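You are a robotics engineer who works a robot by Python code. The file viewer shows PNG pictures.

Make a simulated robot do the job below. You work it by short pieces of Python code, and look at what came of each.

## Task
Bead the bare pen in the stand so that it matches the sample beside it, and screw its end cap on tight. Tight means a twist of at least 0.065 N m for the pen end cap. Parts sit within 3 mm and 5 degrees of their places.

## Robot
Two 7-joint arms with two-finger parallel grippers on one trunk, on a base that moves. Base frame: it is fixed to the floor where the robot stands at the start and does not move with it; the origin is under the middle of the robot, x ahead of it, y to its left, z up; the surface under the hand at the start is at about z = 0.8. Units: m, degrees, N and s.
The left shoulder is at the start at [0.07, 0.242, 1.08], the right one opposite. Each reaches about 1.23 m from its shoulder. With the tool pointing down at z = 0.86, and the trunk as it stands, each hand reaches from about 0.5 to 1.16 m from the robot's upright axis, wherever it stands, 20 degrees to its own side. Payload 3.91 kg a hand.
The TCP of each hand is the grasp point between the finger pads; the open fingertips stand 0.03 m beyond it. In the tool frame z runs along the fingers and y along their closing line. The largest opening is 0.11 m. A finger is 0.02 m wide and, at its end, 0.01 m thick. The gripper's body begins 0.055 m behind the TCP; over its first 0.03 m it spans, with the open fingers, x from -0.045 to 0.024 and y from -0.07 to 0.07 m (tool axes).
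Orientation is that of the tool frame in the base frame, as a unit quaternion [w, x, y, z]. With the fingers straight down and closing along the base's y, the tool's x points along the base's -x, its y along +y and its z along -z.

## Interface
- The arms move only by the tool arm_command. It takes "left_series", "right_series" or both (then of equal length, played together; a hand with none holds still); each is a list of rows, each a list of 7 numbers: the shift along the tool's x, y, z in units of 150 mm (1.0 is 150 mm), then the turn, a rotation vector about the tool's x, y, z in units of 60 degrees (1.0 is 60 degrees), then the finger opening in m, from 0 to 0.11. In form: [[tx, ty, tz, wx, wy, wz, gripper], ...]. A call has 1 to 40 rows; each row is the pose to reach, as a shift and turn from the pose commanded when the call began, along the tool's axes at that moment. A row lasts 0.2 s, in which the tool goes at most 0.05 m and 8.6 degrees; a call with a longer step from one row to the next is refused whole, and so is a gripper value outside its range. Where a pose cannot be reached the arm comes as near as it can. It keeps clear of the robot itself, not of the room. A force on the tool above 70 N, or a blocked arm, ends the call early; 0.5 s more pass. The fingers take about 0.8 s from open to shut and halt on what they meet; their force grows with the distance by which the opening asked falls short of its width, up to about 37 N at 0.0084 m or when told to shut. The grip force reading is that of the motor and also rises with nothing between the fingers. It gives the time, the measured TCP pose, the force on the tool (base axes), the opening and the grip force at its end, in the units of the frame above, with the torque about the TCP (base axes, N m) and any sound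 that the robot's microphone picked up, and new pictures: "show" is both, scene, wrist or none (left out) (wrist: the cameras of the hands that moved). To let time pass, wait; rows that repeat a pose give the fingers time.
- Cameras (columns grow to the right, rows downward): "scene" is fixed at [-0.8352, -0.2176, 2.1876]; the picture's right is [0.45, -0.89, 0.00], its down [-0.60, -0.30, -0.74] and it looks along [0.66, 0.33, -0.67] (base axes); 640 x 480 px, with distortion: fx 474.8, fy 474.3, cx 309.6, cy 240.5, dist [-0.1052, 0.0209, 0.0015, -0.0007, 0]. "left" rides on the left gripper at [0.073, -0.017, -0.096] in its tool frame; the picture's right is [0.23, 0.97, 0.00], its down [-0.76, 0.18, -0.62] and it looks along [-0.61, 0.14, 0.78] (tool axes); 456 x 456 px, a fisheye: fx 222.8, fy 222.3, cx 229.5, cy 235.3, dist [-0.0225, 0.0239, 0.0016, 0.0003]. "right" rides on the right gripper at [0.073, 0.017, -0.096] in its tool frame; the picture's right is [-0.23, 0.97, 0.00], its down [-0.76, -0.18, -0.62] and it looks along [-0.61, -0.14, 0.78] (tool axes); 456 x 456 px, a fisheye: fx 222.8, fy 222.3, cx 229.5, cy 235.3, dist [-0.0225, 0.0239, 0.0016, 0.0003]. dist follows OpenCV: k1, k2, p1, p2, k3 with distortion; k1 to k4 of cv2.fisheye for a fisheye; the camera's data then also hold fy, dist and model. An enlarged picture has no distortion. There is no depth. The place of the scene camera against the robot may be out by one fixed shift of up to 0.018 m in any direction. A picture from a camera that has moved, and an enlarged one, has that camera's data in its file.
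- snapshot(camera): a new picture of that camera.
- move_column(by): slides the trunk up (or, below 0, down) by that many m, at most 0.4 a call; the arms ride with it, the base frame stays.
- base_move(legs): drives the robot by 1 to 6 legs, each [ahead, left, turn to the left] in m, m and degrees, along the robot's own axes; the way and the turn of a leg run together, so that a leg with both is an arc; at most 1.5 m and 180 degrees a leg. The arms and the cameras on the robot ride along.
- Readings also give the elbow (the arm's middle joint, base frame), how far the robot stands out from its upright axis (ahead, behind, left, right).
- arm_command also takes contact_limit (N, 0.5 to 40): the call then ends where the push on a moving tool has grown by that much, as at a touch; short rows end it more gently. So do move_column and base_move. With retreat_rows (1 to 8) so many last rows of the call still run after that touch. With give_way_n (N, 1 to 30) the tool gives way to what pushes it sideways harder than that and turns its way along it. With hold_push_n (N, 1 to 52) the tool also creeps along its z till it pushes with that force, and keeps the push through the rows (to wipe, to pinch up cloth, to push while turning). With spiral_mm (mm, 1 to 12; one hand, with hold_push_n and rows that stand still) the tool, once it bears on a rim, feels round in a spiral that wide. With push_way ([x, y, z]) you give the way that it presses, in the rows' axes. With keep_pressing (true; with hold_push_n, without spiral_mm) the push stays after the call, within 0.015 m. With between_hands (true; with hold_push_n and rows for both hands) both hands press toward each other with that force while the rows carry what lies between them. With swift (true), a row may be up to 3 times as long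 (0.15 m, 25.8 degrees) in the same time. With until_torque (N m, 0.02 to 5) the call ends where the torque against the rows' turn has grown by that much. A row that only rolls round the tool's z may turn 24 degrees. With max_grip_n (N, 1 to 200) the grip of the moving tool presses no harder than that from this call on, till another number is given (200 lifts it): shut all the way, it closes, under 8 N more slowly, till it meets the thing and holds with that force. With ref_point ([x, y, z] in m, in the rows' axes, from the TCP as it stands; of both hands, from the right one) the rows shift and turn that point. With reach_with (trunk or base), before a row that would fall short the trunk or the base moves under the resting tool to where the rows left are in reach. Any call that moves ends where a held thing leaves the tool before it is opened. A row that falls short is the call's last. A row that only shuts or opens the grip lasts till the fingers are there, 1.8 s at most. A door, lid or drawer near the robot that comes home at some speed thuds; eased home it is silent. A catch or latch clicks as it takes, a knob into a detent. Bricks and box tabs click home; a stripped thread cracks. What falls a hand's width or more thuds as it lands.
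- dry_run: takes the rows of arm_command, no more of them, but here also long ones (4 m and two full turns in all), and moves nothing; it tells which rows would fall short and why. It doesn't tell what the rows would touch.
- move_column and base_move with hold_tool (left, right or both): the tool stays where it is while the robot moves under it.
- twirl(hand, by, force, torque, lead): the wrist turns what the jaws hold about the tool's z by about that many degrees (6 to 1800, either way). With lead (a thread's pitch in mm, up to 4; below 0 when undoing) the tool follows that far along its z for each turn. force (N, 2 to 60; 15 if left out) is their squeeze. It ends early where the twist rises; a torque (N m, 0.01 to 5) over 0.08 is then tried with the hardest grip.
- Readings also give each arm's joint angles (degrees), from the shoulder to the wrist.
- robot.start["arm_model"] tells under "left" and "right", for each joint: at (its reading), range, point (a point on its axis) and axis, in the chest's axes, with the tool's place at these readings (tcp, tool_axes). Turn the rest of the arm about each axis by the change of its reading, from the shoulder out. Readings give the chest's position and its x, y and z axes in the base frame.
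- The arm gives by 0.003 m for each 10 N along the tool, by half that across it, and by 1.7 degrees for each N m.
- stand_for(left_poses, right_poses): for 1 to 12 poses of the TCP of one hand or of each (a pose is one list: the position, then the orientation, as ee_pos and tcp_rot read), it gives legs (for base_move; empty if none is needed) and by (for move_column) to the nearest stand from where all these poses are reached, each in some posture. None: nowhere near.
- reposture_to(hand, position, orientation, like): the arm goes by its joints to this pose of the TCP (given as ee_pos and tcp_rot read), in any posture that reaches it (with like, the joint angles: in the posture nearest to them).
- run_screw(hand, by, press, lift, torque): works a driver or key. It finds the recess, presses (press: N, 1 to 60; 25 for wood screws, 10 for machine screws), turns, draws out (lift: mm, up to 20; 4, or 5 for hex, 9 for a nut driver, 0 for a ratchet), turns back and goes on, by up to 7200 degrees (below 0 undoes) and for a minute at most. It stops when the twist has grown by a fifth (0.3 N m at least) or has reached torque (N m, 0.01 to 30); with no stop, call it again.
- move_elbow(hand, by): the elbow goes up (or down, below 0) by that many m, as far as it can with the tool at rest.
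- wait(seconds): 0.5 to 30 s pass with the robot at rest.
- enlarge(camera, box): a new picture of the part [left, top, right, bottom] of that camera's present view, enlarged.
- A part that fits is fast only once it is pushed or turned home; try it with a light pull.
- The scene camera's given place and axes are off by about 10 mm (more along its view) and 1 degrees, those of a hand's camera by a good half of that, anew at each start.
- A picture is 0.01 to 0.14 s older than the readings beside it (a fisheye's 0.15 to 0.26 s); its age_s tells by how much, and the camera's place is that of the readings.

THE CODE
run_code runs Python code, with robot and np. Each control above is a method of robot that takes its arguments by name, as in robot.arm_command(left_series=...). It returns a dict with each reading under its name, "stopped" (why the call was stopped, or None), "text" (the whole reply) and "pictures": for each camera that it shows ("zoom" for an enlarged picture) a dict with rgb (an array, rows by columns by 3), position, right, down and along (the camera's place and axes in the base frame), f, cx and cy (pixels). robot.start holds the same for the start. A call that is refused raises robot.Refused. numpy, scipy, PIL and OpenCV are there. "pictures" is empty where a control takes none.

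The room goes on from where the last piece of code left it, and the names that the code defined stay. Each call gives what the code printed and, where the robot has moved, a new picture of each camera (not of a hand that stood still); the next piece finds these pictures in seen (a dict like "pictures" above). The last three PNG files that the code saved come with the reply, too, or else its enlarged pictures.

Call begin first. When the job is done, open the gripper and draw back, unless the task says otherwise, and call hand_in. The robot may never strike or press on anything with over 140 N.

Request:
begin()

```text
The code runs in /workdir/runs/start0.
clock: 0.0
left_ee_pos: [0.5013, 0.3998, 1.076]
left_tcp_rot: [-0.001, -0.001, 1.0, -0.001]
left_ft_force: [-0.5, -0.1, -0.1]
left_ft_torque: [0.02, -0.03, -0.03]
left_finger_gap: 0.1103
left_finger_force: 0.1
left_joint angles: [68.7, 75.6, -39.5, 132.5, 106.8, -115.0, 58.3]
left_elbow: [0.2279, 0.76, 1.0476]
right_ee_pos: [0.7869, -0.2025, 1.1678]
right_tcp_rot: [-0.001, 0.0, 1.0, -0.001]
right_ft_force: [-0.3, -0.5, -1.1]
right_ft_torque: [0.0, 0.0, -0.02]
right_finger_gap: 0.1099
right_finger_force: 0.1
right_joint angles: [96.7, 39.7, -68.1, 94.3, -82.5, 115.3, -122.8]
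right_elbow: [0.505, -0.5633, 1.1471]
trunk travel left (down, up): [-0.525, 0.415]
robot x, y, heading: [-0.0012, 0.0002, -0.2]
stands out: [0.852, 0.27, 0.855, 0.656]
chest position: [0.0105, 0.0022, 1.0797]
chest axes: [[1.0, 0.0, -0.0083], [0.0, 1.0, -0.0017], [0.0083, 0.0017, 1.0]]
at 0 s; pictures: scene, right, left
```

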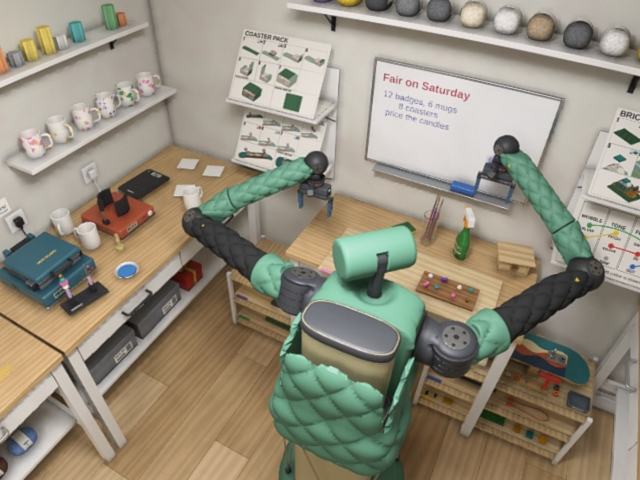

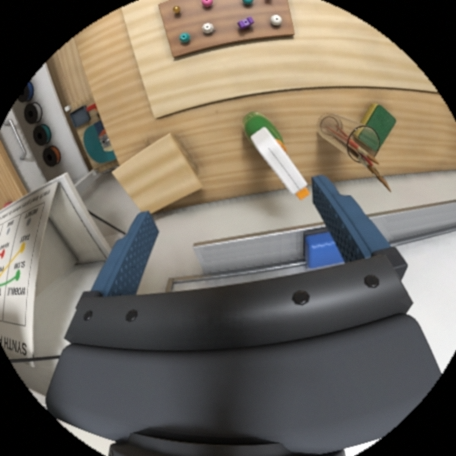

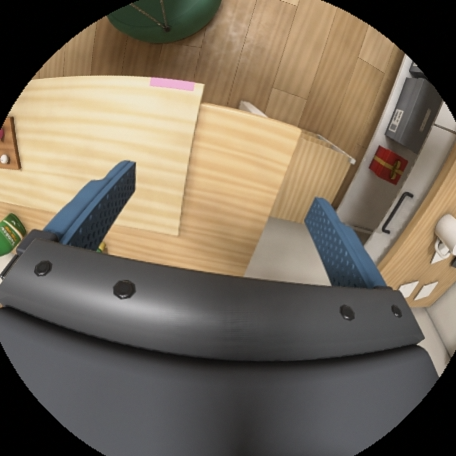

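```python
import json
s=robot.start
print(s.keys())
for k,v in s.items():
    if k not in('pictures',): print(k, v)
for c,p in s['pictures'].items():
    print(c,{k:(v if k!='rgb' else v.shape) for k,v in p.items()})
from PIL import Image
r=robot.enlarge(camera='scene',box=[380,220,520,340])
Image.fromarray(r['pictures']['zoom']['rgb']).save('a.png')
print({k:(v if k!='rgb' else v.shape) for k,v in r['pictures']['zoom'].items()})
r=robot.enlarge(camera='right',box=[150,0,310,100])
Image.fromarray(r['pictures']['zoom']['rgb']).save('b.png')
print({k:(v if k!='rgb' else v.shape) for k,v in r['pictures']['zoom'].items()})
```

```text
dict_keys(['stopped', 'text', 'clock', 'left_ee_pos', 'left_tcp_rot', 'left_ft_force', 'left_ft_torque', 'left_finger_gap', 'left_finger_force', 'left_joint angles', 'left_elbow', 'right_ee_pos', 'right_tcp_rot', 'right_ft_force', 'right_ft_torque', 'right_finger_gap', 'right_finger_force', 'right_joint angles', 'right_elbow', 'trunk travel left (down, up)', 'robot x, y, heading', 'stands out', 'chest position', 'chest axes', 'pictures', 'arm_model'])
stopped None
text clock: 0.0
left_ee_pos: [0.5013, 0.3998, 1.076]
left_tcp_rot: [-0.001, -0.001, 1.0, -0.001]
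left_ft_force: [-0.5, -0.1, -0.1]
left_ft_torque: [0.02, -0.03, -0.03]
left_finger_gap: 0.1103
left_finger_force: 0.1
left_joint angles: [68.7, 75.6, -39.5, 132.5, 106.8, -115.0, 58.3]
left_elbow: [0.2279, 0.76, 1.0476]
right_ee_pos: [0.7869, -0.2025, 1.1678]
right_tcp_rot: [-0.001, 0.0, 1.0, -0.001]
right_ft_force: [-0.3, -0.5, -1.1]
right_ft_torque: [0.0, 0.0, -0.02]
right_finger_gap: 0.1099
right_finger_force: 0.1
right_joint angles: [96.7, 39.7, -68.1, 94.3, -82.5, 115.3, -122.8]
right_elbow: [0.505, -0.5633, 1.1471]
trunk travel left (down, up): [-0.525, 0.415]
robot x, y, heading: [-0.0012, 0.0002, -0.2]
stands out: [0.852, 0.27, 0.855, 0.656]
chest position: [0.0105, 0.0022, 1.0797]
chest axes: [[1.0, 0.0, -0.0083], [0.0, 1.0, -0.0017], [0.0083, 0.0017, 1.0]]
clock 0.0
left_ee_pos [0.5013, 0.3998, 1.076]
left_tcp_rot [-0.001, -0.001, 1.0, -0.001]
left_ft_force [-0.5, -0.1, -0.1]
left_ft_torque [0.02, -0.03, -0.03]
left_finger_gap 0.1103
left_finger_force 0.1
left_joint angles [68.7, 75.6, -39.5, 132.5, 106.8, -115.0, 58.3]
left_elbow [0.2279, 0.76, 1.0476]
right_ee_pos [0.7869, -0.2025, 1.1678]
right_tcp_rot [-0.001, 0.0, 1.0, -0.001]
right_ft_force [-0.3, -0.5, -1.1]
right_ft_torque [0.0, 0.0, -0.02]
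right_finger_gap 0.1099
right_finger_force 0.1
right_joint angles [96.7, 39.7, -68.1, 94.3, -82.5, 115.3, -122.8]
right_elbow [0.505, -0.5633, 1.1471]
trunk travel left (down, up) [-0.525, 0.415]
robot x, y, heading [-0.0012, 0.0002, -0.2]
stands out [0.852, 0.27, 0.855, 0.656]
chest position [0.0105, 0.0022, 1.0797]
chest axes [[1.0, 0.0, -0.0083], [0.0, 1.0, -0.0017], [0.0083, 0.0017, 1.0]]
arm_model {'left': {'at': [68.66, 75.6, -39.49, 132.5, 106.79, -115.02, 58.27], 'range': [[-66.0, 170.0], [-23.0, 147.0], [-147.0, 147.0], [2.0, 144.0], [-164.0, 164.0], [-115.0, 115.0], [-172.0, 172.0]], 'point': [[0.061, 0.1541, 0.0015], [0.061, 0.2407, 0.0017], [0.0987, 0.3978, -0.0125], [0.2183, 0.7587, -0.0268], [0.321, 0.6579, 0.0519], [0.4805, 0.396, 0.1974], [0.4814, 0.3961, 0.1424]], 'axis': [[0.0, -1.0, -0.0017], [0.3561, -0.0016, 0.9344], [-0.2324, -0.9687, 0.087], [0.472, -0.1905, -0.8607], [-0.4699, 0.7717, -0.4285], [-0.8504, -0.5259, -0.0144], [-0.0156, -0.0023, 0.9999]], 'slides': [False, False, False, False, False, False, False], 'tcp': [0.4835, 0.3964, 0.0074], 'tool_axes': [[-0.9999, 0.0, -0.0156], [-0.0001, 1.0, 0.0023], [0.0156, 0.0023, -0.9999]]}, 'right': {'at': [96.73, 39.74, -68.13, 94.33, -82.54, 115.31, -122.78], 'range': [[-66.0, 170.0], [-23.0, 147.0], [-147.0, 147.0], [2.0, 144.0], [-164.0, 164.0], [-115.0, 115.0], [-172.0, 172.0]], 'point': [[0.061, -0.1577, 0.001], [0.061, -0.2443, 0.0008], [0.1848, -0.3481, 0.0163], [0.4937, -0.5636, 0.069], [0.6006, -0.4641, 0.1435], [0.7644, -0.2064, 0.2918], [0.7653, -0.2062, 0.2368]], 'axis': [[0.0, -1.0, -0.0017], [0.1255, 0.0017, -0.9921], [0.7629, -0.6394, 0.0954], [-0.3527, -0.2879, 0.8903], [0.4827, 0.7592, 0.4367], [-0.8406, 0.5415, -0.0121], [0.0157, 0.002, -0.9999]], 'slides': [False, False, False, False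, False, False, False], 'tcp': [0.7674, -0.206, 0.1018], 'tool_axes': [[-0.9999, 0.0, -0.0157], [0.0, 1.0, 0.002], [0.0157, 0.002, -0.9999]]}}
scene {'position': array([-0.8352, -0.2176,  2.1876]), 'right': array([ 0.4501, -0.893 ,  0.    ]), 'down': array([-0.5988, -0.3018, -0.7419]), 'along': array([ 0.6625,  0.3339, -0.6705]), 'f': 474.8, 'cx': 309.6, 'cy': 240.5, 'fy': 474.3, 'dist': array([-0.1052,  0.0209,  0.0015, -0.0007,  0.    ]), 'model': 'radial', 'age_s': 0.019, 'rgb': (480, 640, 3)}
right {'position': array([ 0.7145, -0.1849,  1.2627]), 'right': array([ 2.278e-01,  9.737e-01, -7.000e-04]), 'down': array([ 0.7623, -0.1778,  0.6224]), 'along': array([ 0.6059, -0.1423, -0.7827]), 'f': 222.8, 'cx': 229.5, 'cy': 235.3, 'fy': 222.3, 'dist': array([-0.0225,  0.0239,  0.0016,  0.0003]), 'model': 'fisheye', 'age_s': 0.242, 'rgb': (456, 456, 3)}
left {'position': array([0.429 , 0.3848, 1.1727]), 'right': array([-2.260e-01,  9.741e-01, -3.000e-04]), 'down': array([0.763 , 0.1772, 0.6217]), 'along': array([ 0.6057,  0.1403, -0.7833]), 'f': 222.8, 'cx': 229.5, 'cy': 235.3, 'fy': 222.3, 'dist': array([-0.0225,  0.0239,  0.0016,  0.0003]), 'model': 'fisheye', 'age_s': 0.225, 'rgb': (456, 456, 3)}
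{'position': array([-0.8352, -0.2176,  2.1876]), 'right': array([ 0.4501, -0.893 ,  0.    ]), 'down': array([-0.5988, -0.3018, -0.7419]), 'along': array([ 0.6625,  0.3339, -0.6705]), 'f': 1850.8, 'cx': -238.6, 'cy': 82.2, 'age_s': 0.019, 'rgb': (480, 640, 3)}
{'position': array([ 0.7145, -0.1849,  1.2627]), 'right': array([ 2.278e-01,  9.737e-01, -7.000e-04]), 'down': array([ 0.7623, -0.1778,  0.6224]), 'along': array([ 0.6059, -0.1423, -0.7827]), 'f': 357.0, 'cx': 226.1, 'cy': 689.4, 'age_s': 0.242, 'rgb': (456, 456, 3)}
at 0 s; pictures: a.png, b.png
```

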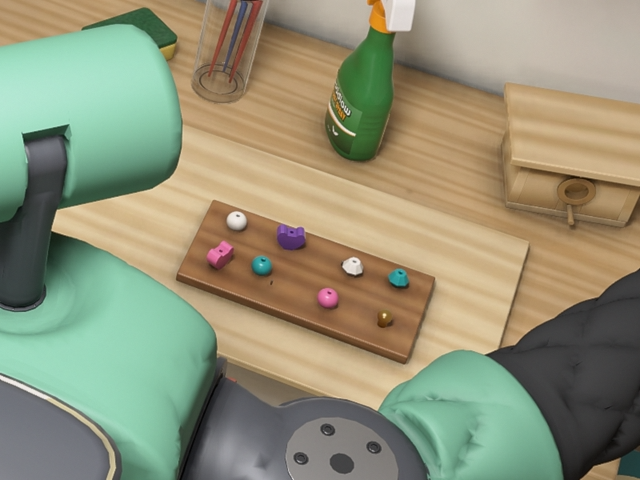

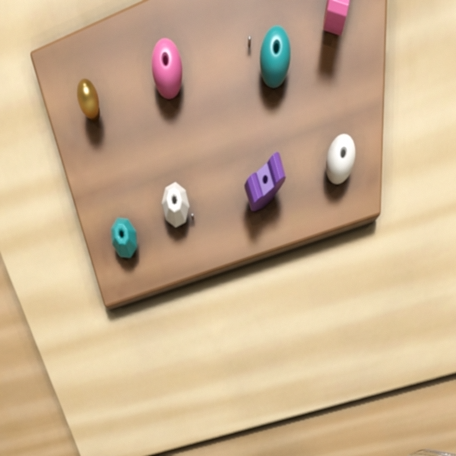

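```python
import numpy as np, cv2
from scipy.spatial.transform import Rotation as Rot, Slerp
from PIL import Image, ImageDraw
np.set_printoptions(precision=4,suppress=True,linewidth=160)
def q2R(q): return Rot.from_quat([q[1],q[2],q[3],q[0]]).as_matrix()
def R2q(R):
    q=Rot.from_matrix(R).as_quat(); return [q[3],q[0],q[1],q[2]]
ST={'last':robot.start}
def upd(r):
    if 'left_ee_pos' in r or 'right_ee_pos' in r:
        d=dict(ST['last']); d.update(r); ST['last']=d
    return r
def pose(h):
    r=ST['last']; return np.array(r[h+'_ee_pos'],float), q2R(r[h+'_tcp_rot'])
GR={'left':0.11,'right':0.11}
R0=np.array([[-1,0,0],[0,1,0],[0,0,-1.]])
def Rz(a): return Rot.from_euler('z',a,degrees=True).as_matrix()
def Ry(a): return Rot.from_euler('y',a,degrees=True).as_matrix()
def Rx(a): return Rot.from_euler('x',a,degrees=True).as_matrix()
def rows_to(h,p,R=None,g=None,step=0.04,astep=7.5,hold=0,start=None,n=None):
    p0,Ra=start if start is not None else pose(h)
    if R is None: R=Ra
    if g is None: g=GR[h]
    d=Ra.T@(np.array(p,float)-p0); rv=Rot.from_matrix(Ra.T@R).as_rotvec(degrees=True)
    if n is None: n=max(1,int(np.ceil(np.linalg.norm(d)/step)),int(np.ceil(np.linalg.norm(rv)/astep)))
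    rows=[list(d*(i/n)/0.15)+list(rv*(i/n)/60)+[g] for i in range(1,n+1)]
    rows+= [rows[-1]]*hold
    return [[float(x) for x in r] for r in rows]
def brief(r,hs=('left','right')):
    for h in hs:
        if h+'_ee_pos' in r:
            print(h,r[h+'_ee_pos'],r[h+'_tcp_rot'],'F',r[h+'_ft_force'],'T',r[h+'_ft_torque'],'gap',r[h+'_finger_gap'],'gf',r[h+'_finger_force'],'J',r[h+'_joint angles'])
    if r.get('stopped'): print('STOPPED',r['stopped'])
    known=('clock','left_','right_','trunk travel','robot x','stands out','chest')
    for l in r['text'].split('\n'):
        if not l.startswith(known): print('  >',l)
def go(h,p,R=None,g=None,step=0.04,astep=7.5,hold=0,quiet=False,**kw):
    rows=rows_to(h,p,R,g,step,astep,hold)
    if g is not None: GR[h]=g
    r=upd(robot.arm_command(**{h+'_series':rows},**kw))
    if not quiet: brief(r,(h,))
    return r
def dry(h,p,R=None,**kw):
    r=robot.dry_run(**{h+'_series':rows_to(h,p,R,**kw)}); print(r['text']); return r
def ray(pic,u,v):
    m=pic.get('model'); f=pic['f']; fy=pic.get('fy',f)
    K=np.array([[f,0,pic['cx']],[0,fy,pic['cy']],[0,0,1.]])
    pt=np.array([[[u,v]]],float)
    if m=='fisheye': x,y=cv2.fisheye.undistortPoints(pt,K,np.array(pic['dist'],float))[0,0]
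    elif m=='radial': x,y=cv2.undistortPoints(pt,K,np.array(pic['dist'],float))[0,0]
    else: x,y=(u-pic['cx'])/f,(v-pic['cy'])/fy
    d=x*np.array(pic['right'])+y*np.array(pic['down'])+np.array(pic['along'])
    return np.array(pic['position'],float), d/np.linalg.norm(d)
def onz(pic,u,v,z):
    o,d=ray(pic,u,v); return o+d*(z-o[2])/d[2]
def tri(rays):
    A=np.zeros((3,3));b=np.zeros(3)
    for o,d in rays:
        M=np.eye(3)-np.outer(d,d);A+=M;b+=M@o
    p=np.linalg.solve(A,b)
    return p,[float(np.linalg.norm(np.cross(p-o,d))) for o,d in rays]
def proj(pic,P):
    P=np.atleast_2d(P)-np.array(pic['position'])
    c=np.stack([P@pic['right'],P@pic['down'],P@pic['along']],1)
    m=pic.get('model'); f=pic['f']; fy=pic.get('fy',f)
    if m=='fisheye':
        r=np.hypot(c[:,0],c[:,1]); th=np.arctan2(r,c[:,2]); k=pic['dist']
        td=th*(1+k[0]*th**2+k[1]*th**4+k[2]*th**6+k[3]*th**8)
        s=td/np.maximum(r,1e-12)
        return np.stack([f*c[:,0]*s+pic['cx'],fy*c[:,1]*s+pic['cy']],1)
    if m=='radial':
        K=np.array([[f,0,pic['cx']],[0,fy,pic['cy']],[0,0,1.]])
        return cv2.projectPoints(c,np.zeros(3),np.zeros(3),K,np.array(pic['dist'],float))[0][:,0]
    return np.stack([f*c[:,0]/c[:,2]+pic['cx'],fy*c[:,1]/c[:,2]+pic['cy']],1)
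def zoom(cam,box,name=None):
    z=robot.enlarge(camera=cam,box=[int(round(b)) for b in box])['pictures']['zoom']
    if name: Image.fromarray(z['rgb']).save(name)
    return z
P0=robot.start['pictures']
for u,v in [(185,38),(208,28),(246,24),(277,20),(177,9)]:
    print(onz(P0['right'],u,v,0.83))
dry('left',[0.5,0.15,1.12],R0)
r=go('left',[0.5,0.15,1.12],R0)
```

```text
[ 0.5993 -0.2386  0.83  ]
[ 0.5924 -0.195   0.83  ]
[ 0.6    -0.1291  0.83  ]
[ 0.6    -0.0734  0.83  ]
[ 0.5371 -0.2377  0.83  ]
every row is in reach
left [0.4983, 0.1484, 1.1218] [-0.001, -0.001, 1.0, -0.001] F [0.1, 0.4, 0.2] T [0.03, 0.01, -0.02] gap 0.1103 gf 0.0 J [104.3, 49.3, -73.0, 132.6, 115.9, -103.3, 87.8]
  > left joints allow a turn about the tool's z of: [260.0, -90.0]
at 3 s; pictures: scene, left
```

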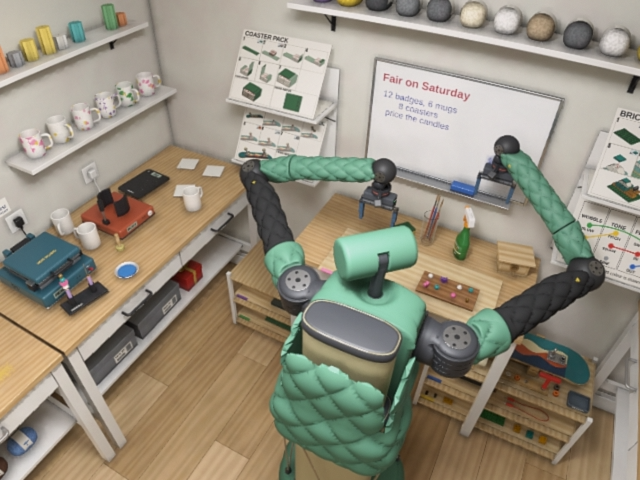

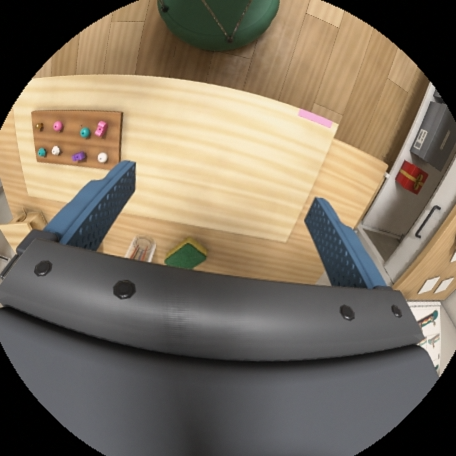

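```python
z=zoom('scene',[30,240,137,320],'a.png')
z2=zoom('scene',[0,150,240,330],'b.png')
z3=zoom('left',[20,90,130,200],'c.png')
S=seen['scene']
for u,v in [(62,308),(70,315),(108,292),(99,283),(66,352),(200,232),(243,192)]:
    print((u,v),onz(S,u,v,0.8),onz(S,u,v,0.75))
```

```text
(62, 308) [-0.2415  1.153   0.8   ] [-0.2201  1.2024  0.75  ]
(70, 315) [-0.2514  1.0974  0.8   ] [-0.2303  1.1448  0.75  ]
(108, 292) [-0.0946  1.0495  0.8   ] [-0.0679  1.0951  0.75  ]
(99, 283) [-0.0755  1.1184  0.8   ] [-0.0481  1.1665  0.75  ]
(66, 352) [-0.3798  0.9799  0.8   ] [-0.3634  1.0231  0.75  ]
(200, 232) [0.3662 0.9367 0.8   ] [0.4095 0.9782 0.75  ]
(243, 192) [0.7071 0.9276 0.8   ] [0.7627 0.9689 0.75  ]
at 3 s; pictures: a.png, b.png, c.png
```

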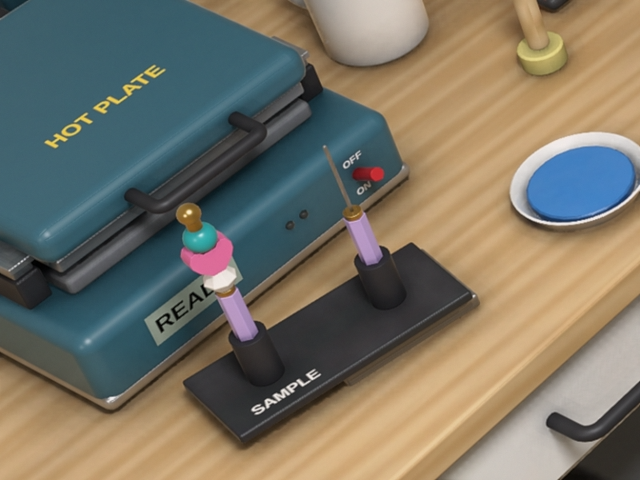

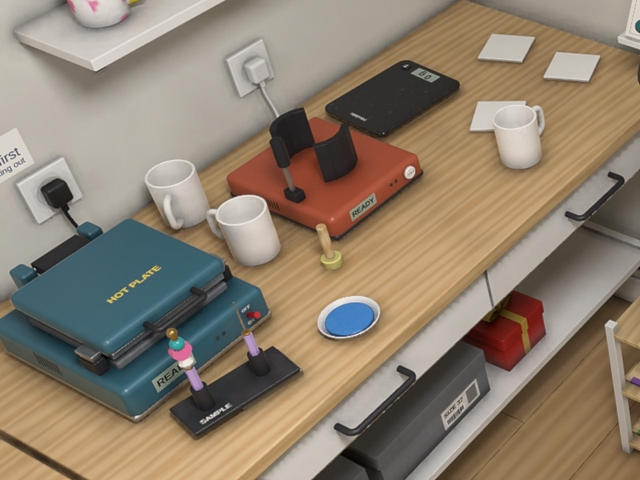

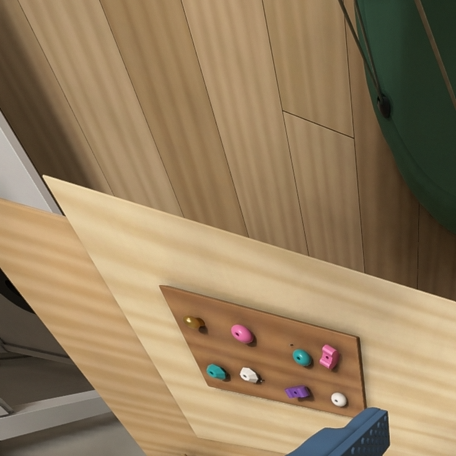

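```python
r=go('left',[0.5,0.33,1.12],R0)
dry('right',[0.60,-0.16,0.96],R0)
r=go('right',[0.60,-0.16,0.96],R0)
```

```text
left [0.501, 0.3324, 1.1203] [0.001, -0.001, 1.0, 0.002] F [0.4, 0.3, 0.6] T [0.01, -0.04, 0.01] gap 0.1103 gf 0.0 J [102.3, 70.9, -70.2, 132.2, 114.4, -109.9, 66.2]
  > left joints allow a turn about the tool's z of: [240.0, -110.0]
every row is in reach
right [0.5979, -0.1633, 0.96] [-0.001, 0.0, 1.0, -0.001] F [0.4, -0.3, -0.1] T [-0.02, 0.02, 0.02] gap 0.1099 gf 0.1 J [97.8, 51.0, -89.0, 127.1, -82.2, 92.6, -103.7]
  > right joints allow a turn about the tool's z of: [280.0, -60.0]
at 7 s; pictures: scene, right, left
```

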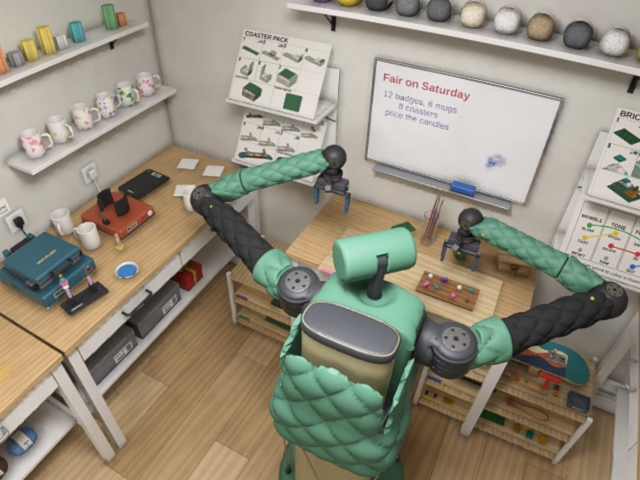

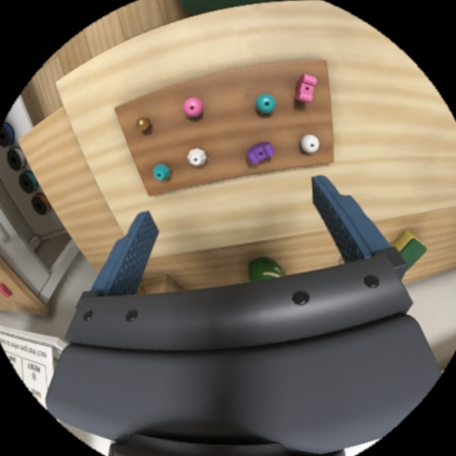

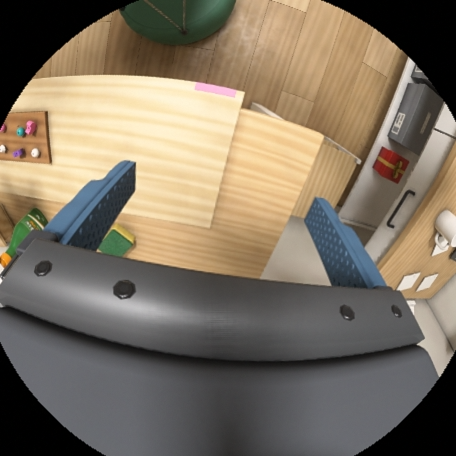

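```python
def snap(cam): return robot.snapshot(camera=cam)['pictures'][cam]
def rectify(z,P,half,size=456,up=(0,0,1)):
    o=np.array(z['position']); a=np.array(P)-o; D=np.linalg.norm(a); a/=D
    up=np.array(up,float); rt=np.cross(a,up); rt/=np.linalg.norm(rt); dn=np.cross(a,rt)
    f=size/2/(half/D); c=(size-1)/2
    uu,vv=np.meshgrid(np.arange(size),np.arange(size))
    d=((uu-c)/f)[...,None]*rt+((vv-c)/f)[...,None]*dn+a
    m=proj(z,o+d.reshape(-1,3)).reshape(size,size,2).astype(np.float32)
    img=cv2.remap(z['rgb'],m[...,0],m[...,1],cv2.INTER_CUBIC)
    return dict(position=o,right=rt,down=dn,along=a,f=f,cx=c,cy=c,rgb=img)
def closeup(cam,P,half,pic=None,size=456,up=(0,0,1)):
    pic=pic or snap(cam)
    o=np.array(pic['position']); a=np.array(P)-o; a/=np.linalg.norm(a)
    rt=np.cross(a,np.array(up,float)); rt/=np.linalg.norm(rt); dn=np.cross(a,rt)
    pts=np.array([np.array(P)+half*(i*rt+j*dn) for i in(-1,0,1) for j in(-1,0,1)])
    uv=proj(pic,pts); lo=uv.min(0); hi=uv.max(0); c=(lo+hi)/2; s=max(hi-lo)/2+1
    H,W=pic['rgb'].shape[:2]
    box=[max(0,c[0]-s),max(0,c[1]-s),min(W,c[0]+s),min(H,c[1]+s)]
    z=zoom(cam,box)
    v=rectify(z,P,half,size,up); v['src']=z
    return v
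def save(ims,name,cols=None):
    ims=[i['rgb'] if isinstance(i,dict) else i for i in ims]
    cols=cols or len(ims)
    while len(ims)%cols: ims.append(np.zeros_like(ims[0]))
    Image.fromarray(np.vstack([np.hstack(ims[i:i+cols]) for i in range(0,len(ims),cols)])).save(name)
pr=seen['right']; p0=P0['right']
names=['cap','pinkR','tealR','pinkS','tealF','whiteF','purpS','whiteR']
uv1=[(144,124),(193,107),(265,103),(307,88),(161,172),(197,157),(260,153),(310,144)]
uv0={'cap':(177,9),'tealF':(185,38),'whiteF':(208,28),'purpS':(246,24),'whiteR':(277,20),'pinkR':(208,2)}
for n,uv in zip(names,uv1):
    if n in uv0: print(n,tri([ray(pr,*uv),ray(p0,*uv0[n])]))
B={n:onz(pr,*uv,0.83) for n,uv in zip(names,uv1)}
print(B)
save([closeup('right',B[n],0.02,pr,size=300,up=(1,0,0)) for n in names],'a.png',4)
```

```text
cap (array([ 0.5373, -0.2382,  0.8316]), [0.0008340065388705265, 0.0008340065388705361])
pinkR (array([ 0.5374, -0.1847,  0.8237]), [0.002345811127488929, 0.002345811127489008])
tealF (array([ 0.5968, -0.2411,  0.8247]), [0.00204614121629007, 0.0020461412162901555])
whiteF (array([ 0.5906, -0.1964,  0.8254]), [0.0014316944354587648, 0.0014316944354586436])
purpS (array([ 0.5997, -0.1305,  0.8295]), [0.0014328503522165043, 0.0014328503522164867])
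whiteR (array([ 0.5992, -0.0741,  0.8259]), [0.001739823128811995, 0.001739823128812006])
{'cap': array([ 0.5369, -0.2396,  0.83  ]), 'pinkR': array([ 0.5362, -0.1858,  0.83  ]), 'tealR': array([ 0.548 , -0.1174,  0.83  ]), 'pinkS': array([ 0.5379, -0.0732,  0.83  ]), 'tealF': array([ 0.5944, -0.2408,  0.83  ]), 'whiteF': array([ 0.5888, -0.1968,  0.83  ]), 'purpS': array([ 0.5993, -0.132 ,  0.83  ]), 'whiteR': array([ 0.5979, -0.0772,  0.83  ])}
at 7 s; pictures: a.png
```

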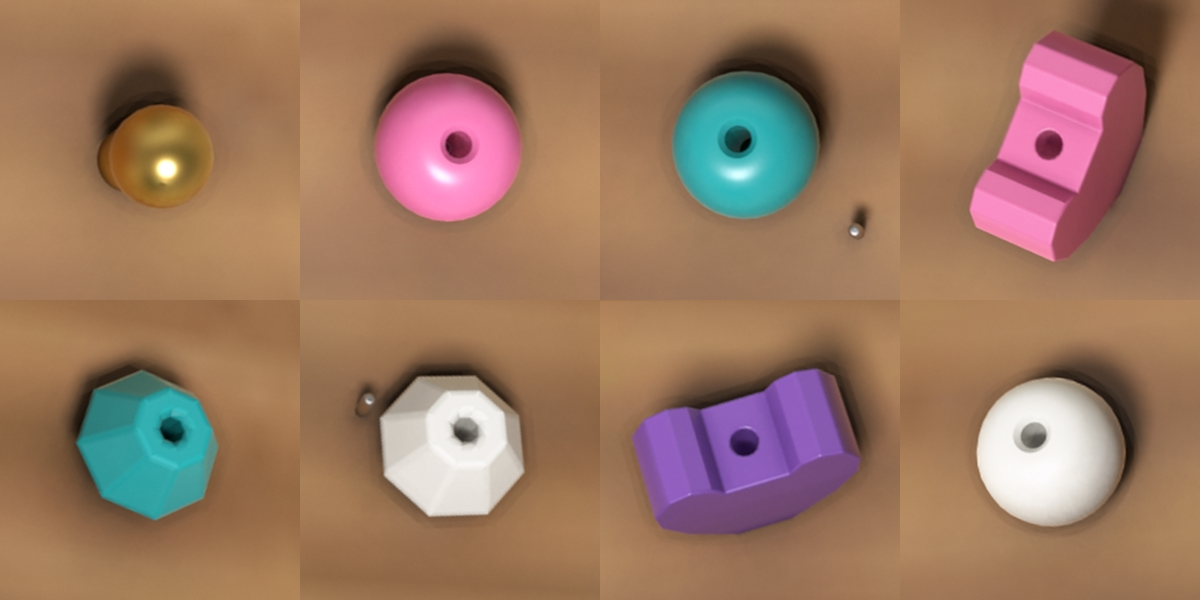

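```python
from scipy.optimize import least_squares
from scipy.ndimage import map_coordinates, gaussian_filter, label
def score(img,kind):
    a=img.astype(float); r,g,b=a[...,0],a[...,1],a[...,2]; s=r+g+b+30
    if kind=='tealR': return (g+b-2*r)/s
    if kind=='pinkR': return (b-g)/s
    if kind=='whiteR': return b/s*3-1+ 0.3*b/255
def fitcirc(v,kind,rpx):
    sc=gaussian_filter(score(v['rgb'],kind),1.0)
    n=sc.shape[0]
    bg=np.median(np.r_[sc[0],sc[-1],sc[:,0],sc[:,-1]]); fg=np.percentile(sc,92)
    m=sc>(bg+fg)/2; L,k=label(m); 
    big=np.argmax(np.bincount(L.ravel())[1:])+1; ys,xs=np.nonzero(L==big); c=np.array([xs.mean(),ys.mean()]); R=np.sqrt(len(xs)/np.pi)
    lab=gaussian_filter(v['rgb'].astype(float),(1,1,0))
    for it in range(2):
        pts=[]
        for a in np.radians(np.arange(0,360,4)):
            rr=np.arange(R*0.88,R*1.12,0.25); x=c[0]+rr*np.cos(a); y=c[1]+rr*np.sin(a)
            pr_=np.stack([map_coordinates(lab[...,i],[y,x],order=1) for i in range(3)],1)
            sg=map_coordinates(sc,[y,x],order=1)
            gq=np.linalg.norm(np.gradient(pr_,axis=0),axis=1)*np.clip(-np.gradient(sg),0,None)
            w=np.clip(gq-0.6*gq.max(),0,None)
            if w.sum()>0:
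                r_=(w*rr).sum()/w.sum(); pts.append(c+r_*np.array([np.cos(a),np.sin(a)]))
        pts=np.array(pts)
        s=least_squares(lambda p:np.linalg.norm(pts-p[:2],axis=1)-p[2],[*c,R],loss='cauchy',f_scale=0.7)
        c=s.x[:2];R=s.x[2]
    return c,R,np.median(abs(s.fun))
OBS={'left':[],'right':[]}
def observe(h,kinds=('pinkR','tealR','whiteR')):
    pic=snap(h); ims=[]
    for k in kinds:
        uv=proj(pic,B[k])[0]
        if not(25<uv[0]<430 and 25<uv[1]<260) or np.hypot(uv[0]-229,uv[1]-235)>215: continue
        v=closeup(h,B[k],0.02,pic,size=240,up=(1,0,0))
        c,R,e=fitcirc(v,k,60)
        o,d=ray(v,*c)
        OBS[h].append(dict(k=k,o=o,d=d,ang=R/v['f'],e=e,C=np.stack([pic['right'],pic['down'],pic['along']],1),pose=pose(h)))
        im=v['rgb'].copy(); cv2.circle(im,(int(c[0]*16),int(c[1]*16)),int(R*16),(255,255,0),1,cv2.LINE_AA,4)
        cv2.putText(im,'%d %.2f'%(len(OBS[h])-1,e),(3,15),0,0.5,(255,255,255),1); ims.append(im)
    return ims
for k in B: B[k][2]=0.822
ims=observe('right')
for p,R in [([0.60,-0.13,0.90],R0),([0.58,-0.13,0.92],Rz(45)@R0),([0.58,-0.13,0.92],Rz(-45)@R0),([0.54,-0.13,0.92],Rz(-90)@R0)]:
    r=go('right',p,R); ims+=observe('right')
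save(ims,'a.png',6)
```

```text
right [0.6013, -0.1272, 0.8996] [0.002, 0.001, 1.0, -0.001] F [0.3, 0.1, -0.7] T [-0.01, -0.01, 0.02] gap 0.1099 gf 0.0 J [94.8, 47.1, -92.4, 126.6, -87.4, 88.8, -100.5]
  > right joints allow a turn about the tool's z of: [270.0, -70.0]
right [0.58, -0.1326, 0.9214] [0.002, -0.384, 0.923, 0.003] F [0.0, 0.2, 0.0] T [-0.02, -0.04, 0.0] gap 0.1099 gf 0.1 J [95.5, 48.3, -89.8, 129.2, -84.9, 90.5, -144.2]
  > right joints allow a turn about the tool's z of: [320.0, -20.0]
right [0.5803, -0.1296, 0.9198] [-0.003, 0.385, 0.923, -0.001] F [-0.1, 0.7, 0.0] T [-0.02, -0.03, -0.03] gap 0.1099 gf 0.0 J [97.4, 47.8, -92.5, 128.9, -84.3, 89.0, -53.8]
  > right joints allow a turn about the tool's z of: [230.0, -110.0]
right [0.5397, -0.131, 0.9191] [0.0, 0.707, 0.707, -0.001] F [-0.2, -0.2, 0.3] T [-0.02, 0.01, 0.0] gap 0.1099 gf 0.0 J [98.6, 48.8, -93.6, 134.0, -84.3, 88.1, -5.2]
  > right joints allow a turn about the tool's z of: [180.0, -160.0]
at 15 s; pictures: scene, right, a.png
```

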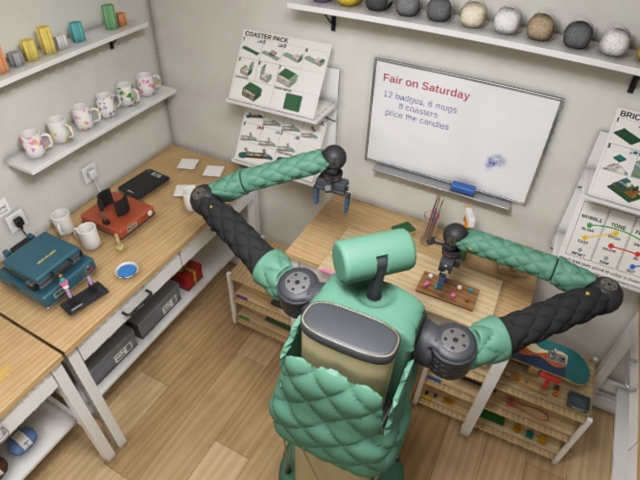

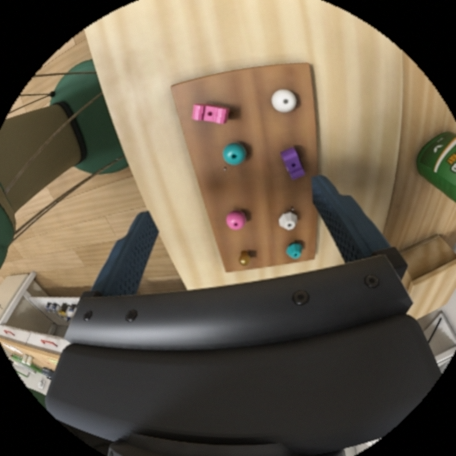

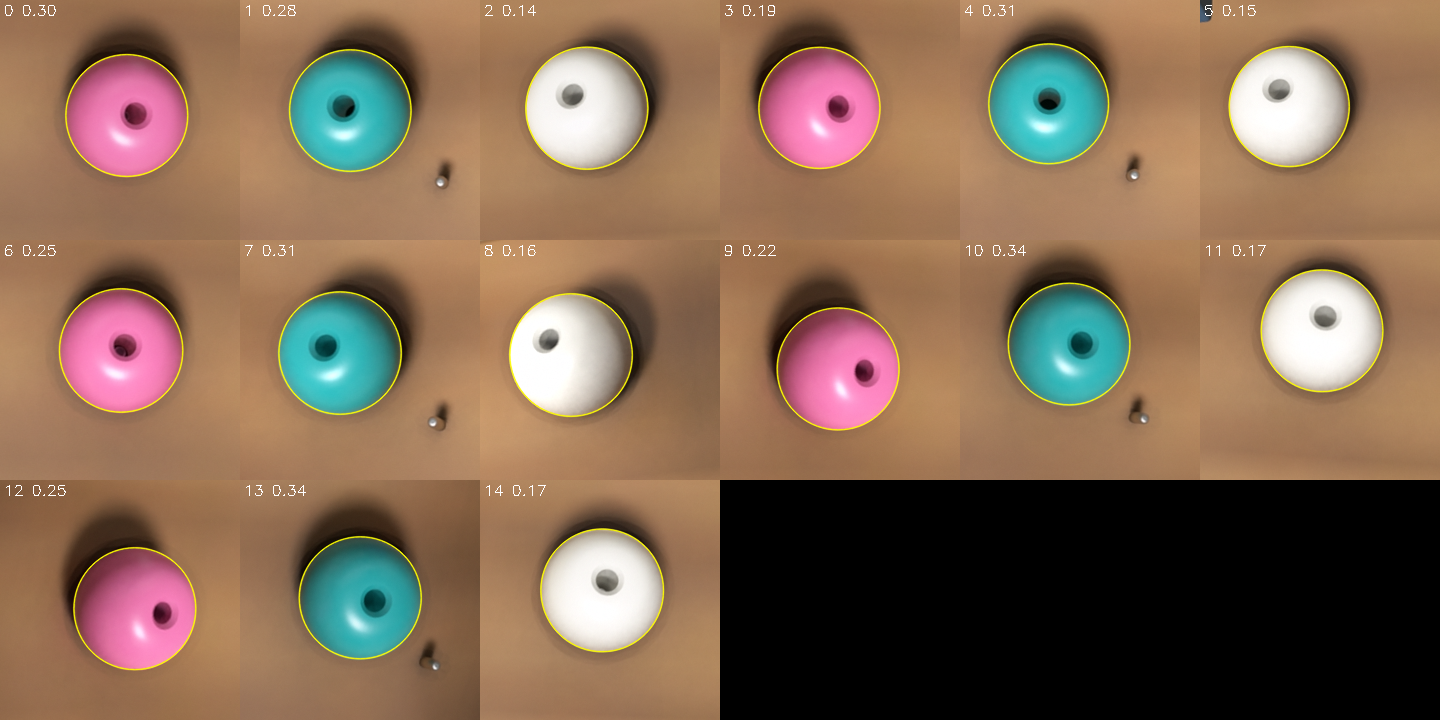

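```python
ims=[]
for p,R in [([0.55,-0.13,0.93],Rx(25)@Rz(-90)@R0),([0.55,-0.10,0.94],Rx(-25)@Rz(-60)@R0),([0.60,-0.13,0.93],Rx(-25)@R0),([0.57,-0.13,0.92],Ry(-30)@R0),([0.60,-0.13,0.93],Rx(25)@R0),([0.55,-0.13,0.94],Ry(20)@R0),([0.53,-0.13,0.90],R0)]:
    r=go('right',p,R); ims+=observe('right')
save(ims,'a.png',7)
def calib(hs,skip=(),verbose=True):
    ks=['pinkR','tealR','whiteR']
    def res(x):
        out=[]
        for j,h in enumerate(hs):
            c=x[10+6*j:16+6*j]; dR=Rot.from_rotvec(c[3:]).as_matrix()
            for i,ob in enumerate(OBS[h]):
                if (h,i) in skip: continue
                C=ob['C']; o=ob['o']+C@c[:3]; d=C@dR@C.T@ob['d']; P=x[3*ks.index(ob['k']):][:3]
                w=P-o; e=w-d*(w@d); out+=list(e*1000)+[0.3*(np.linalg.norm(w)-x[9]/np.sin(np.arctan(ob['ang'])))*1000]
        return np.array(out)
    x0=np.r_[np.concatenate([B[k] for k in ks]),0.01,np.zeros(6*len(hs))]
    s=least_squares(res,x0,loss='soft_l1',f_scale=0.3,x_scale=0.001)
    if verbose:
        print('pts',s.x[:9].reshape(3,3),'R',s.x[9])
        cov=np.linalg.inv(s.jac.T@s.jac)*np.mean(s.fun**2); sd=np.sqrt(np.diag(cov))
        for j,h in enumerate(hs): print(h,'dt mm',s.x[10+6*j:13+6*j]*1000,'drot deg',np.degrees(s.x[13+6*j:16+6*j]),'sd',sd[10+6*j:13+6*j]*1000,np.degrees(sd[13+6*j:16+6*j]))
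        print('rms',np.sqrt(np.mean(s.fun**2))); print(np.round(s.fun.reshape(-1,4),2))
    return s
s=calib(['right'])
```

```text
right [0.5504, -0.1274, 0.9312] [-0.152, 0.689, 0.691, 0.156] F [-0.5, 0.7, 0.4] T [0.02, 0.0, 0.0] gap 0.1099 gf 0.0 J [90.8, 58.4, -86.1, 134.3, -80.8, 68.4, -15.3]
  > right joints allow a turn about the tool's z of: [190.0, -150.0]
right [0.5506, -0.0995, 0.9397] [0.106, 0.487, 0.846, -0.189] F [0.5, 0.2, -0.1] T [-0.01, -0.03, 0.02] gap 0.1099 gf 0.0 J [108.8, 33.7, -103.7, 128.2, -79.0, 103.1, -28.6]
  > right joints allow a turn about the tool's z of: [220.0, -140.0]
right [0.5994, -0.13, 0.9296] [0.004, 0.0, 0.977, -0.215] F [-0.6, 0.2, -0.4] T [0.03, 0.01, -0.01] gap 0.1099 gf 0.1 J [111.5, 35.9, -109.3, 124.2, -82.3, 99.8, -95.7]
  > right joints allow a turn about the tool's z of: [270.0, -70.0]
right [0.5696, -0.1318, 0.9207] [0.258, -0.001, 0.966, -0.002] F [0.6, 0.4, -0.2] T [0.01, 0.01, 0.02] gap 0.1099 gf 0.1 J [108.5, 48.5, -107.0, 141.9, -115.5, 80.8, -83.5]
  > right joints allow a turn about the tool's z of: [270.0, -100.0]
right [0.5998, -0.1293, 0.9289] [0.0, 0.002, 0.976, 0.217] F [-0.1, -0.4, 0.1] T [0.0, 0.02, 0.01] gap 0.1099 gf 0.1 J [102.9, 56.1, -99.8, 127.9, -75.4, 62.5, -111.2]
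  > right joints allow a turn about the tool's z of: [300.0, -60.0]
right [0.5507, -0.1293, 0.9402] [-0.172, 0.001, 0.985, -0.001] F [-0.6, -0.4, 0.0] T [0.0, 0.03, -0.02] gap 0.1099 gf 0.0 J [108.0, 45.8, -103.8, 124.6, -61.2, 87.2, -105.1]
  > right joints allow a turn about the tool's z of: [300.0, -70.0]
right [0.5306, -0.1305, 0.8995] [-0.001, 0.0, 1.0, 0.0] F [0.3, -0.4, 0.3] T [0.02, -0.04, -0.02] gap 0.1099 gf 0.1 J [108.8, 47.6, -106.9, 135.2, -83.3, 79.1, -95.0]
  > right joints allow a turn about the tool's z of: [270.0, -70.0]
pts [[ 0.5361 -0.1855  0.8285]
 [ 0.5492 -0.116   0.828 ]
 [ 0.5988 -0.0768  0.8294]] R 0.00996446605122564
right dt mm [ 0.4462  0.3805 -2.0712] drot deg [-0.1071 -0.3058  0.4601] sd [2.9061 2.236  2.2912] [0.6127 0.7593 0.5102]
rms 1.114356410122778
[[ 0.14 -0.02  0.06 -0.02]
 [ 0.16 -0.15  0.06 -0.03]
 [ 0.1  -0.24  0.05  0.06]
 [-0.71 -5.15  2.09 -0.54]
 [-0.39 -4.32 -0.02 -1.19]
 [ 0.71 -3.57 -0.53 -1.2 ]
 [-0.17  0.15 -0.07  0.42]
 [ 0.95 -0.65 -0.07  0.44]
 [ 1.43 -1.54 -0.23  0.52]
 [ 2.24 -2.76  1.68  0.17]
 [-0.95 -2.07  0.54 -0.26]
 [-2.3   0.15 -0.71 -0.56]
 [ 1.51 -0.37  0.04  0.28]
 [ 0.53 -0.31  0.03 -0.07]
 [-0.07  0.11 -0.06 -0.17]
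 [ 0.21  0.3  -0.03 -0.04]
 [-0.01  0.26  0.05 -0.04]
 [-0.43 -0.03 -0.02  0.36]
 [-0.13  0.06 -0.07  0.19]
 [-0.23 -0.74  0.26  0.32]
 [-0.09  0.57 -0.37 -0.19]
 [ 0.04  1.09 -0.27 -0.1 ]
 [ 0.02  0.67 -0.03  0.04]
 [ 0.31  0.06  0.1  -0.45]
 [ 0.07  0.68 -0.01 -0.63]
 [ 0.3   0.46  0.37 -0.04]
 [-0.33  0.19 -0.04 -0.01]
 [-0.37  0.1  -0.05  0.07]
 [-0.39  0.15 -0.11  0.11]
 [ 3.75  1.83 -0.36  0.84]
 [ 4.2   1.14  0.48 -0.06]
 [ 4.64  0.85  1.68 -0.12]
 [-0.3   0.   -0.13 -0.02]
 [-0.78 -0.01 -0.4  -0.24]
 [-0.71 -0.29 -0.61  0.35]]
at 29 s; pictures: scene, right, a.png
```

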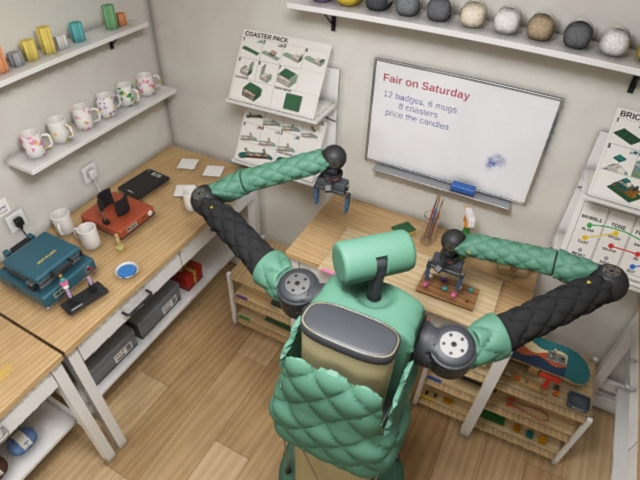

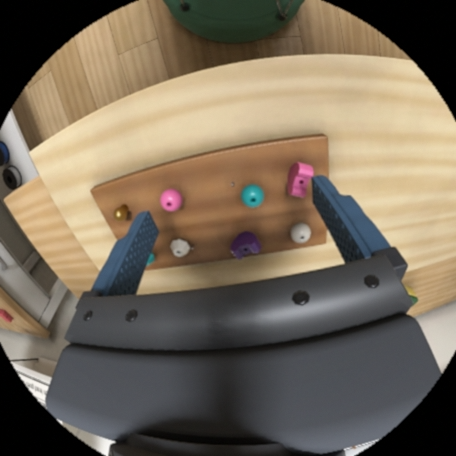

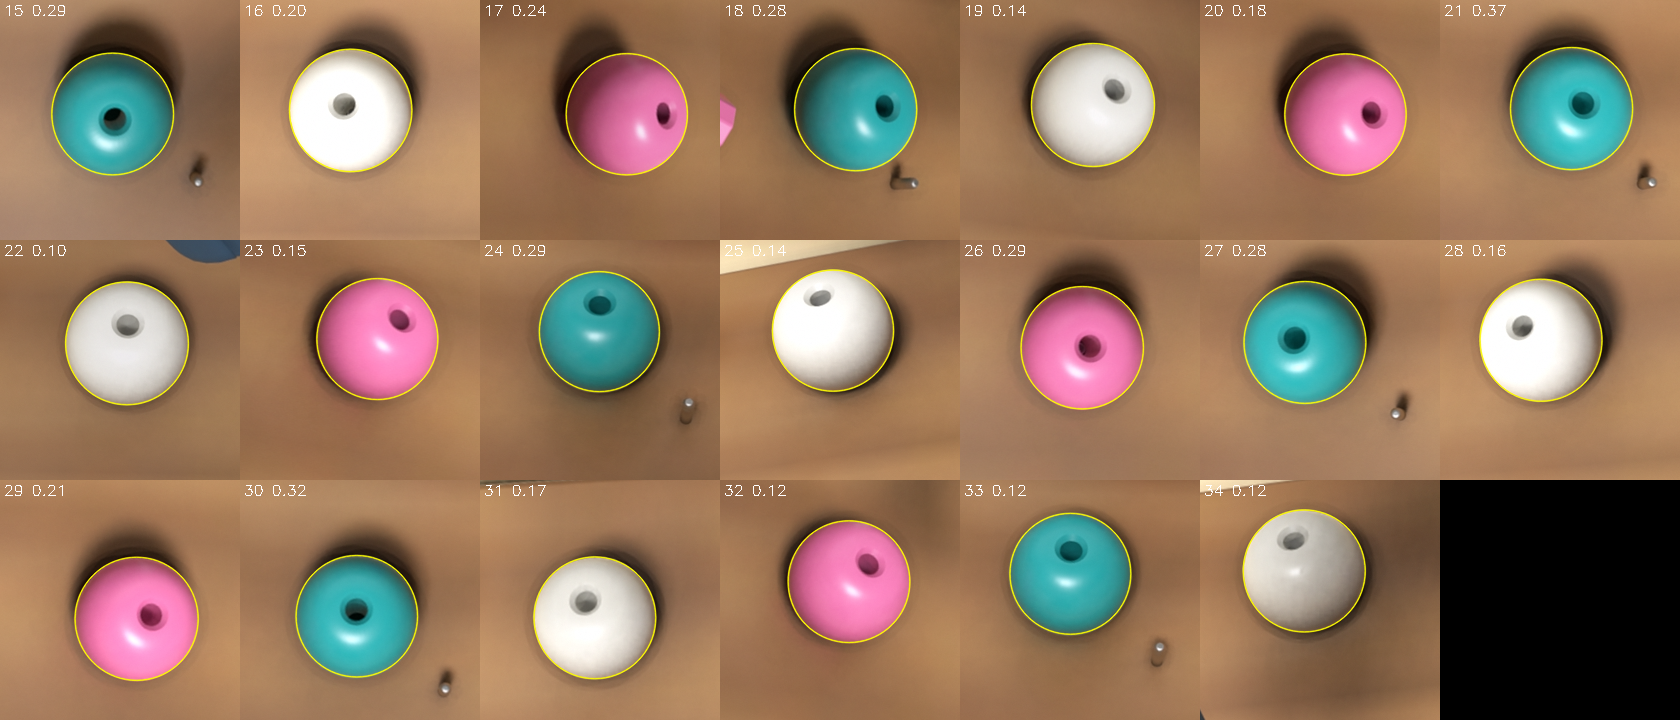

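```python
OLD=OBS['right']; OBS['right']=[]
def showobs(h,n=3):
    for ob in OBS[h][-n:]:
        P=ob['o']+ob['d']*(0.8285-ob['o'][2])/ob['d'][2]; print(ob['k'],P,ob['o'],0.01/np.sin(np.arctan(ob['ang'])))
r=go('right',[0.6,-0.16,0.96],R0)
observe('right'); showobs('right')
r=upd(robot.wait(seconds=1)); brief(r,('right',))
observe('right'); showobs('right')
r=go('right',[0.6,-0.127,0.90],R0)
observe('right'); showobs('right')
r=upd(robot.wait(seconds=1)); brief(r,('right',))
observe('right'); showobs('right')
r=upd(robot.wait(seconds=1)); brief(r,('right',))
observe('right'); showobs('right')
```

```text
right [0.5999, -0.1616, 0.962] [-0.001, 0.0, 1.0, 0.001] F [-0.1, 0.3, 0.2] T [0.01, -0.02, -0.01] gap 0.1099 gf 0.1 J [112.3, 49.7, -104.3, 126.5, -76.9, 83.8, -105.8]
  > right joints allow a turn about the tool's z of: [290.0, -60.0]
pinkR [ 0.5373 -0.1842  0.8285] [ 0.5282 -0.1438  1.0584] 0.23444142427796005
tealR [ 0.5324 -0.129   0.8285] [ 0.5282 -0.1438  1.0584] 0.29388081709950997
whiteR [ 0.5991 -0.0746  0.8285] [ 0.5282 -0.1438  1.0584] 0.2502354093689713
right [0.5999, -0.1615, 0.9616] [-0.001, 0.0, 1.0, 0.001] F [-0.9, 1.0, 0.5] T [-0.02, 0.02, -0.01] gap 0.1099 gf 0.1 J [112.3, 49.7, -104.3, 126.5, -76.9, 83.8, -105.8]
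pinkR [ 0.537  -0.1842  0.8285] [ 0.5282 -0.1437  1.058 ] 0.23424347875039542
tealR [ 0.5328 -0.1294  0.8285] [ 0.5282 -0.1437  1.058 ] 0.30818340348787787
whiteR [ 0.5988 -0.0748  0.8285] [ 0.5282 -0.1437  1.058 ] 0.25000026875013676
right [0.6009, -0.1262, 0.901] [-0.001, 0.0, 1.0, 0.001] F [0.4, -0.2, -0.2] T [0.0, -0.01, 0.0] gap 0.1099 gf 0.0 J [107.9, 45.4, -106.5, 126.4, -82.2, 79.6, -101.6]
  > right joints allow a turn about the tool's z of: [280.0, -70.0]
pinkR [ 0.5374 -0.1842  0.8285] [ 0.5297 -0.1093  0.9963] 0.18635158179167854
tealR [ 0.5332 -0.1275  0.8285] [ 0.5297 -0.1093  0.9963] 0.26993487581889614
whiteR [ 0.5987 -0.0757  0.8285] [ 0.5297 -0.1093  0.9963] 0.18589445277529287
right [0.601, -0.126, 0.9008] [-0.001, 0.0, 1.0, 0.001] F [0.5, 0.3, -0.5] T [0.03, 0.03, 0.02] gap 0.1099 gf 0.1 J [107.9, 45.4, -106.5, 126.4, -82.2, 79.6, -101.6]
pinkR [ 0.5375 -0.1844  0.8285] [ 0.5299 -0.1091  0.9961] 0.18638616690618656
tealR [ 0.5329 -0.1277  0.8285] [ 0.5299 -0.1091  0.9961] 0.26025820632309327
whiteR [ 0.5988 -0.0758  0.8285] [ 0.5299 -0.1091  0.9961] 0.18565182968858182
right [0.601, -0.126, 0.9008] [-0.001, 0.0, 1.0, 0.001] F [0.6, 0.0, 0.8] T [-0.02, -0.01, 0.02] gap 0.1099 gf 0.0 J [107.9, 45.4, -106.5, 126.4, -82.2, 79.6, -101.6]
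pinkR [ 0.5375 -0.1844  0.8285] [ 0.5299 -0.1091  0.9961] 0.1864233979044688
tealR [ 0.5331 -0.1279  0.8285] [ 0.5299 -0.1091  0.9961] 0.26775815600974795
whiteR [ 0.5988 -0.0758  0.8285] [ 0.5299 -0.1091  0.9961] 0.1856687029250858
at 34 s; pictures: scene, right, 104_zoom.png, 105_zoom.png, 106_zoom.png
```

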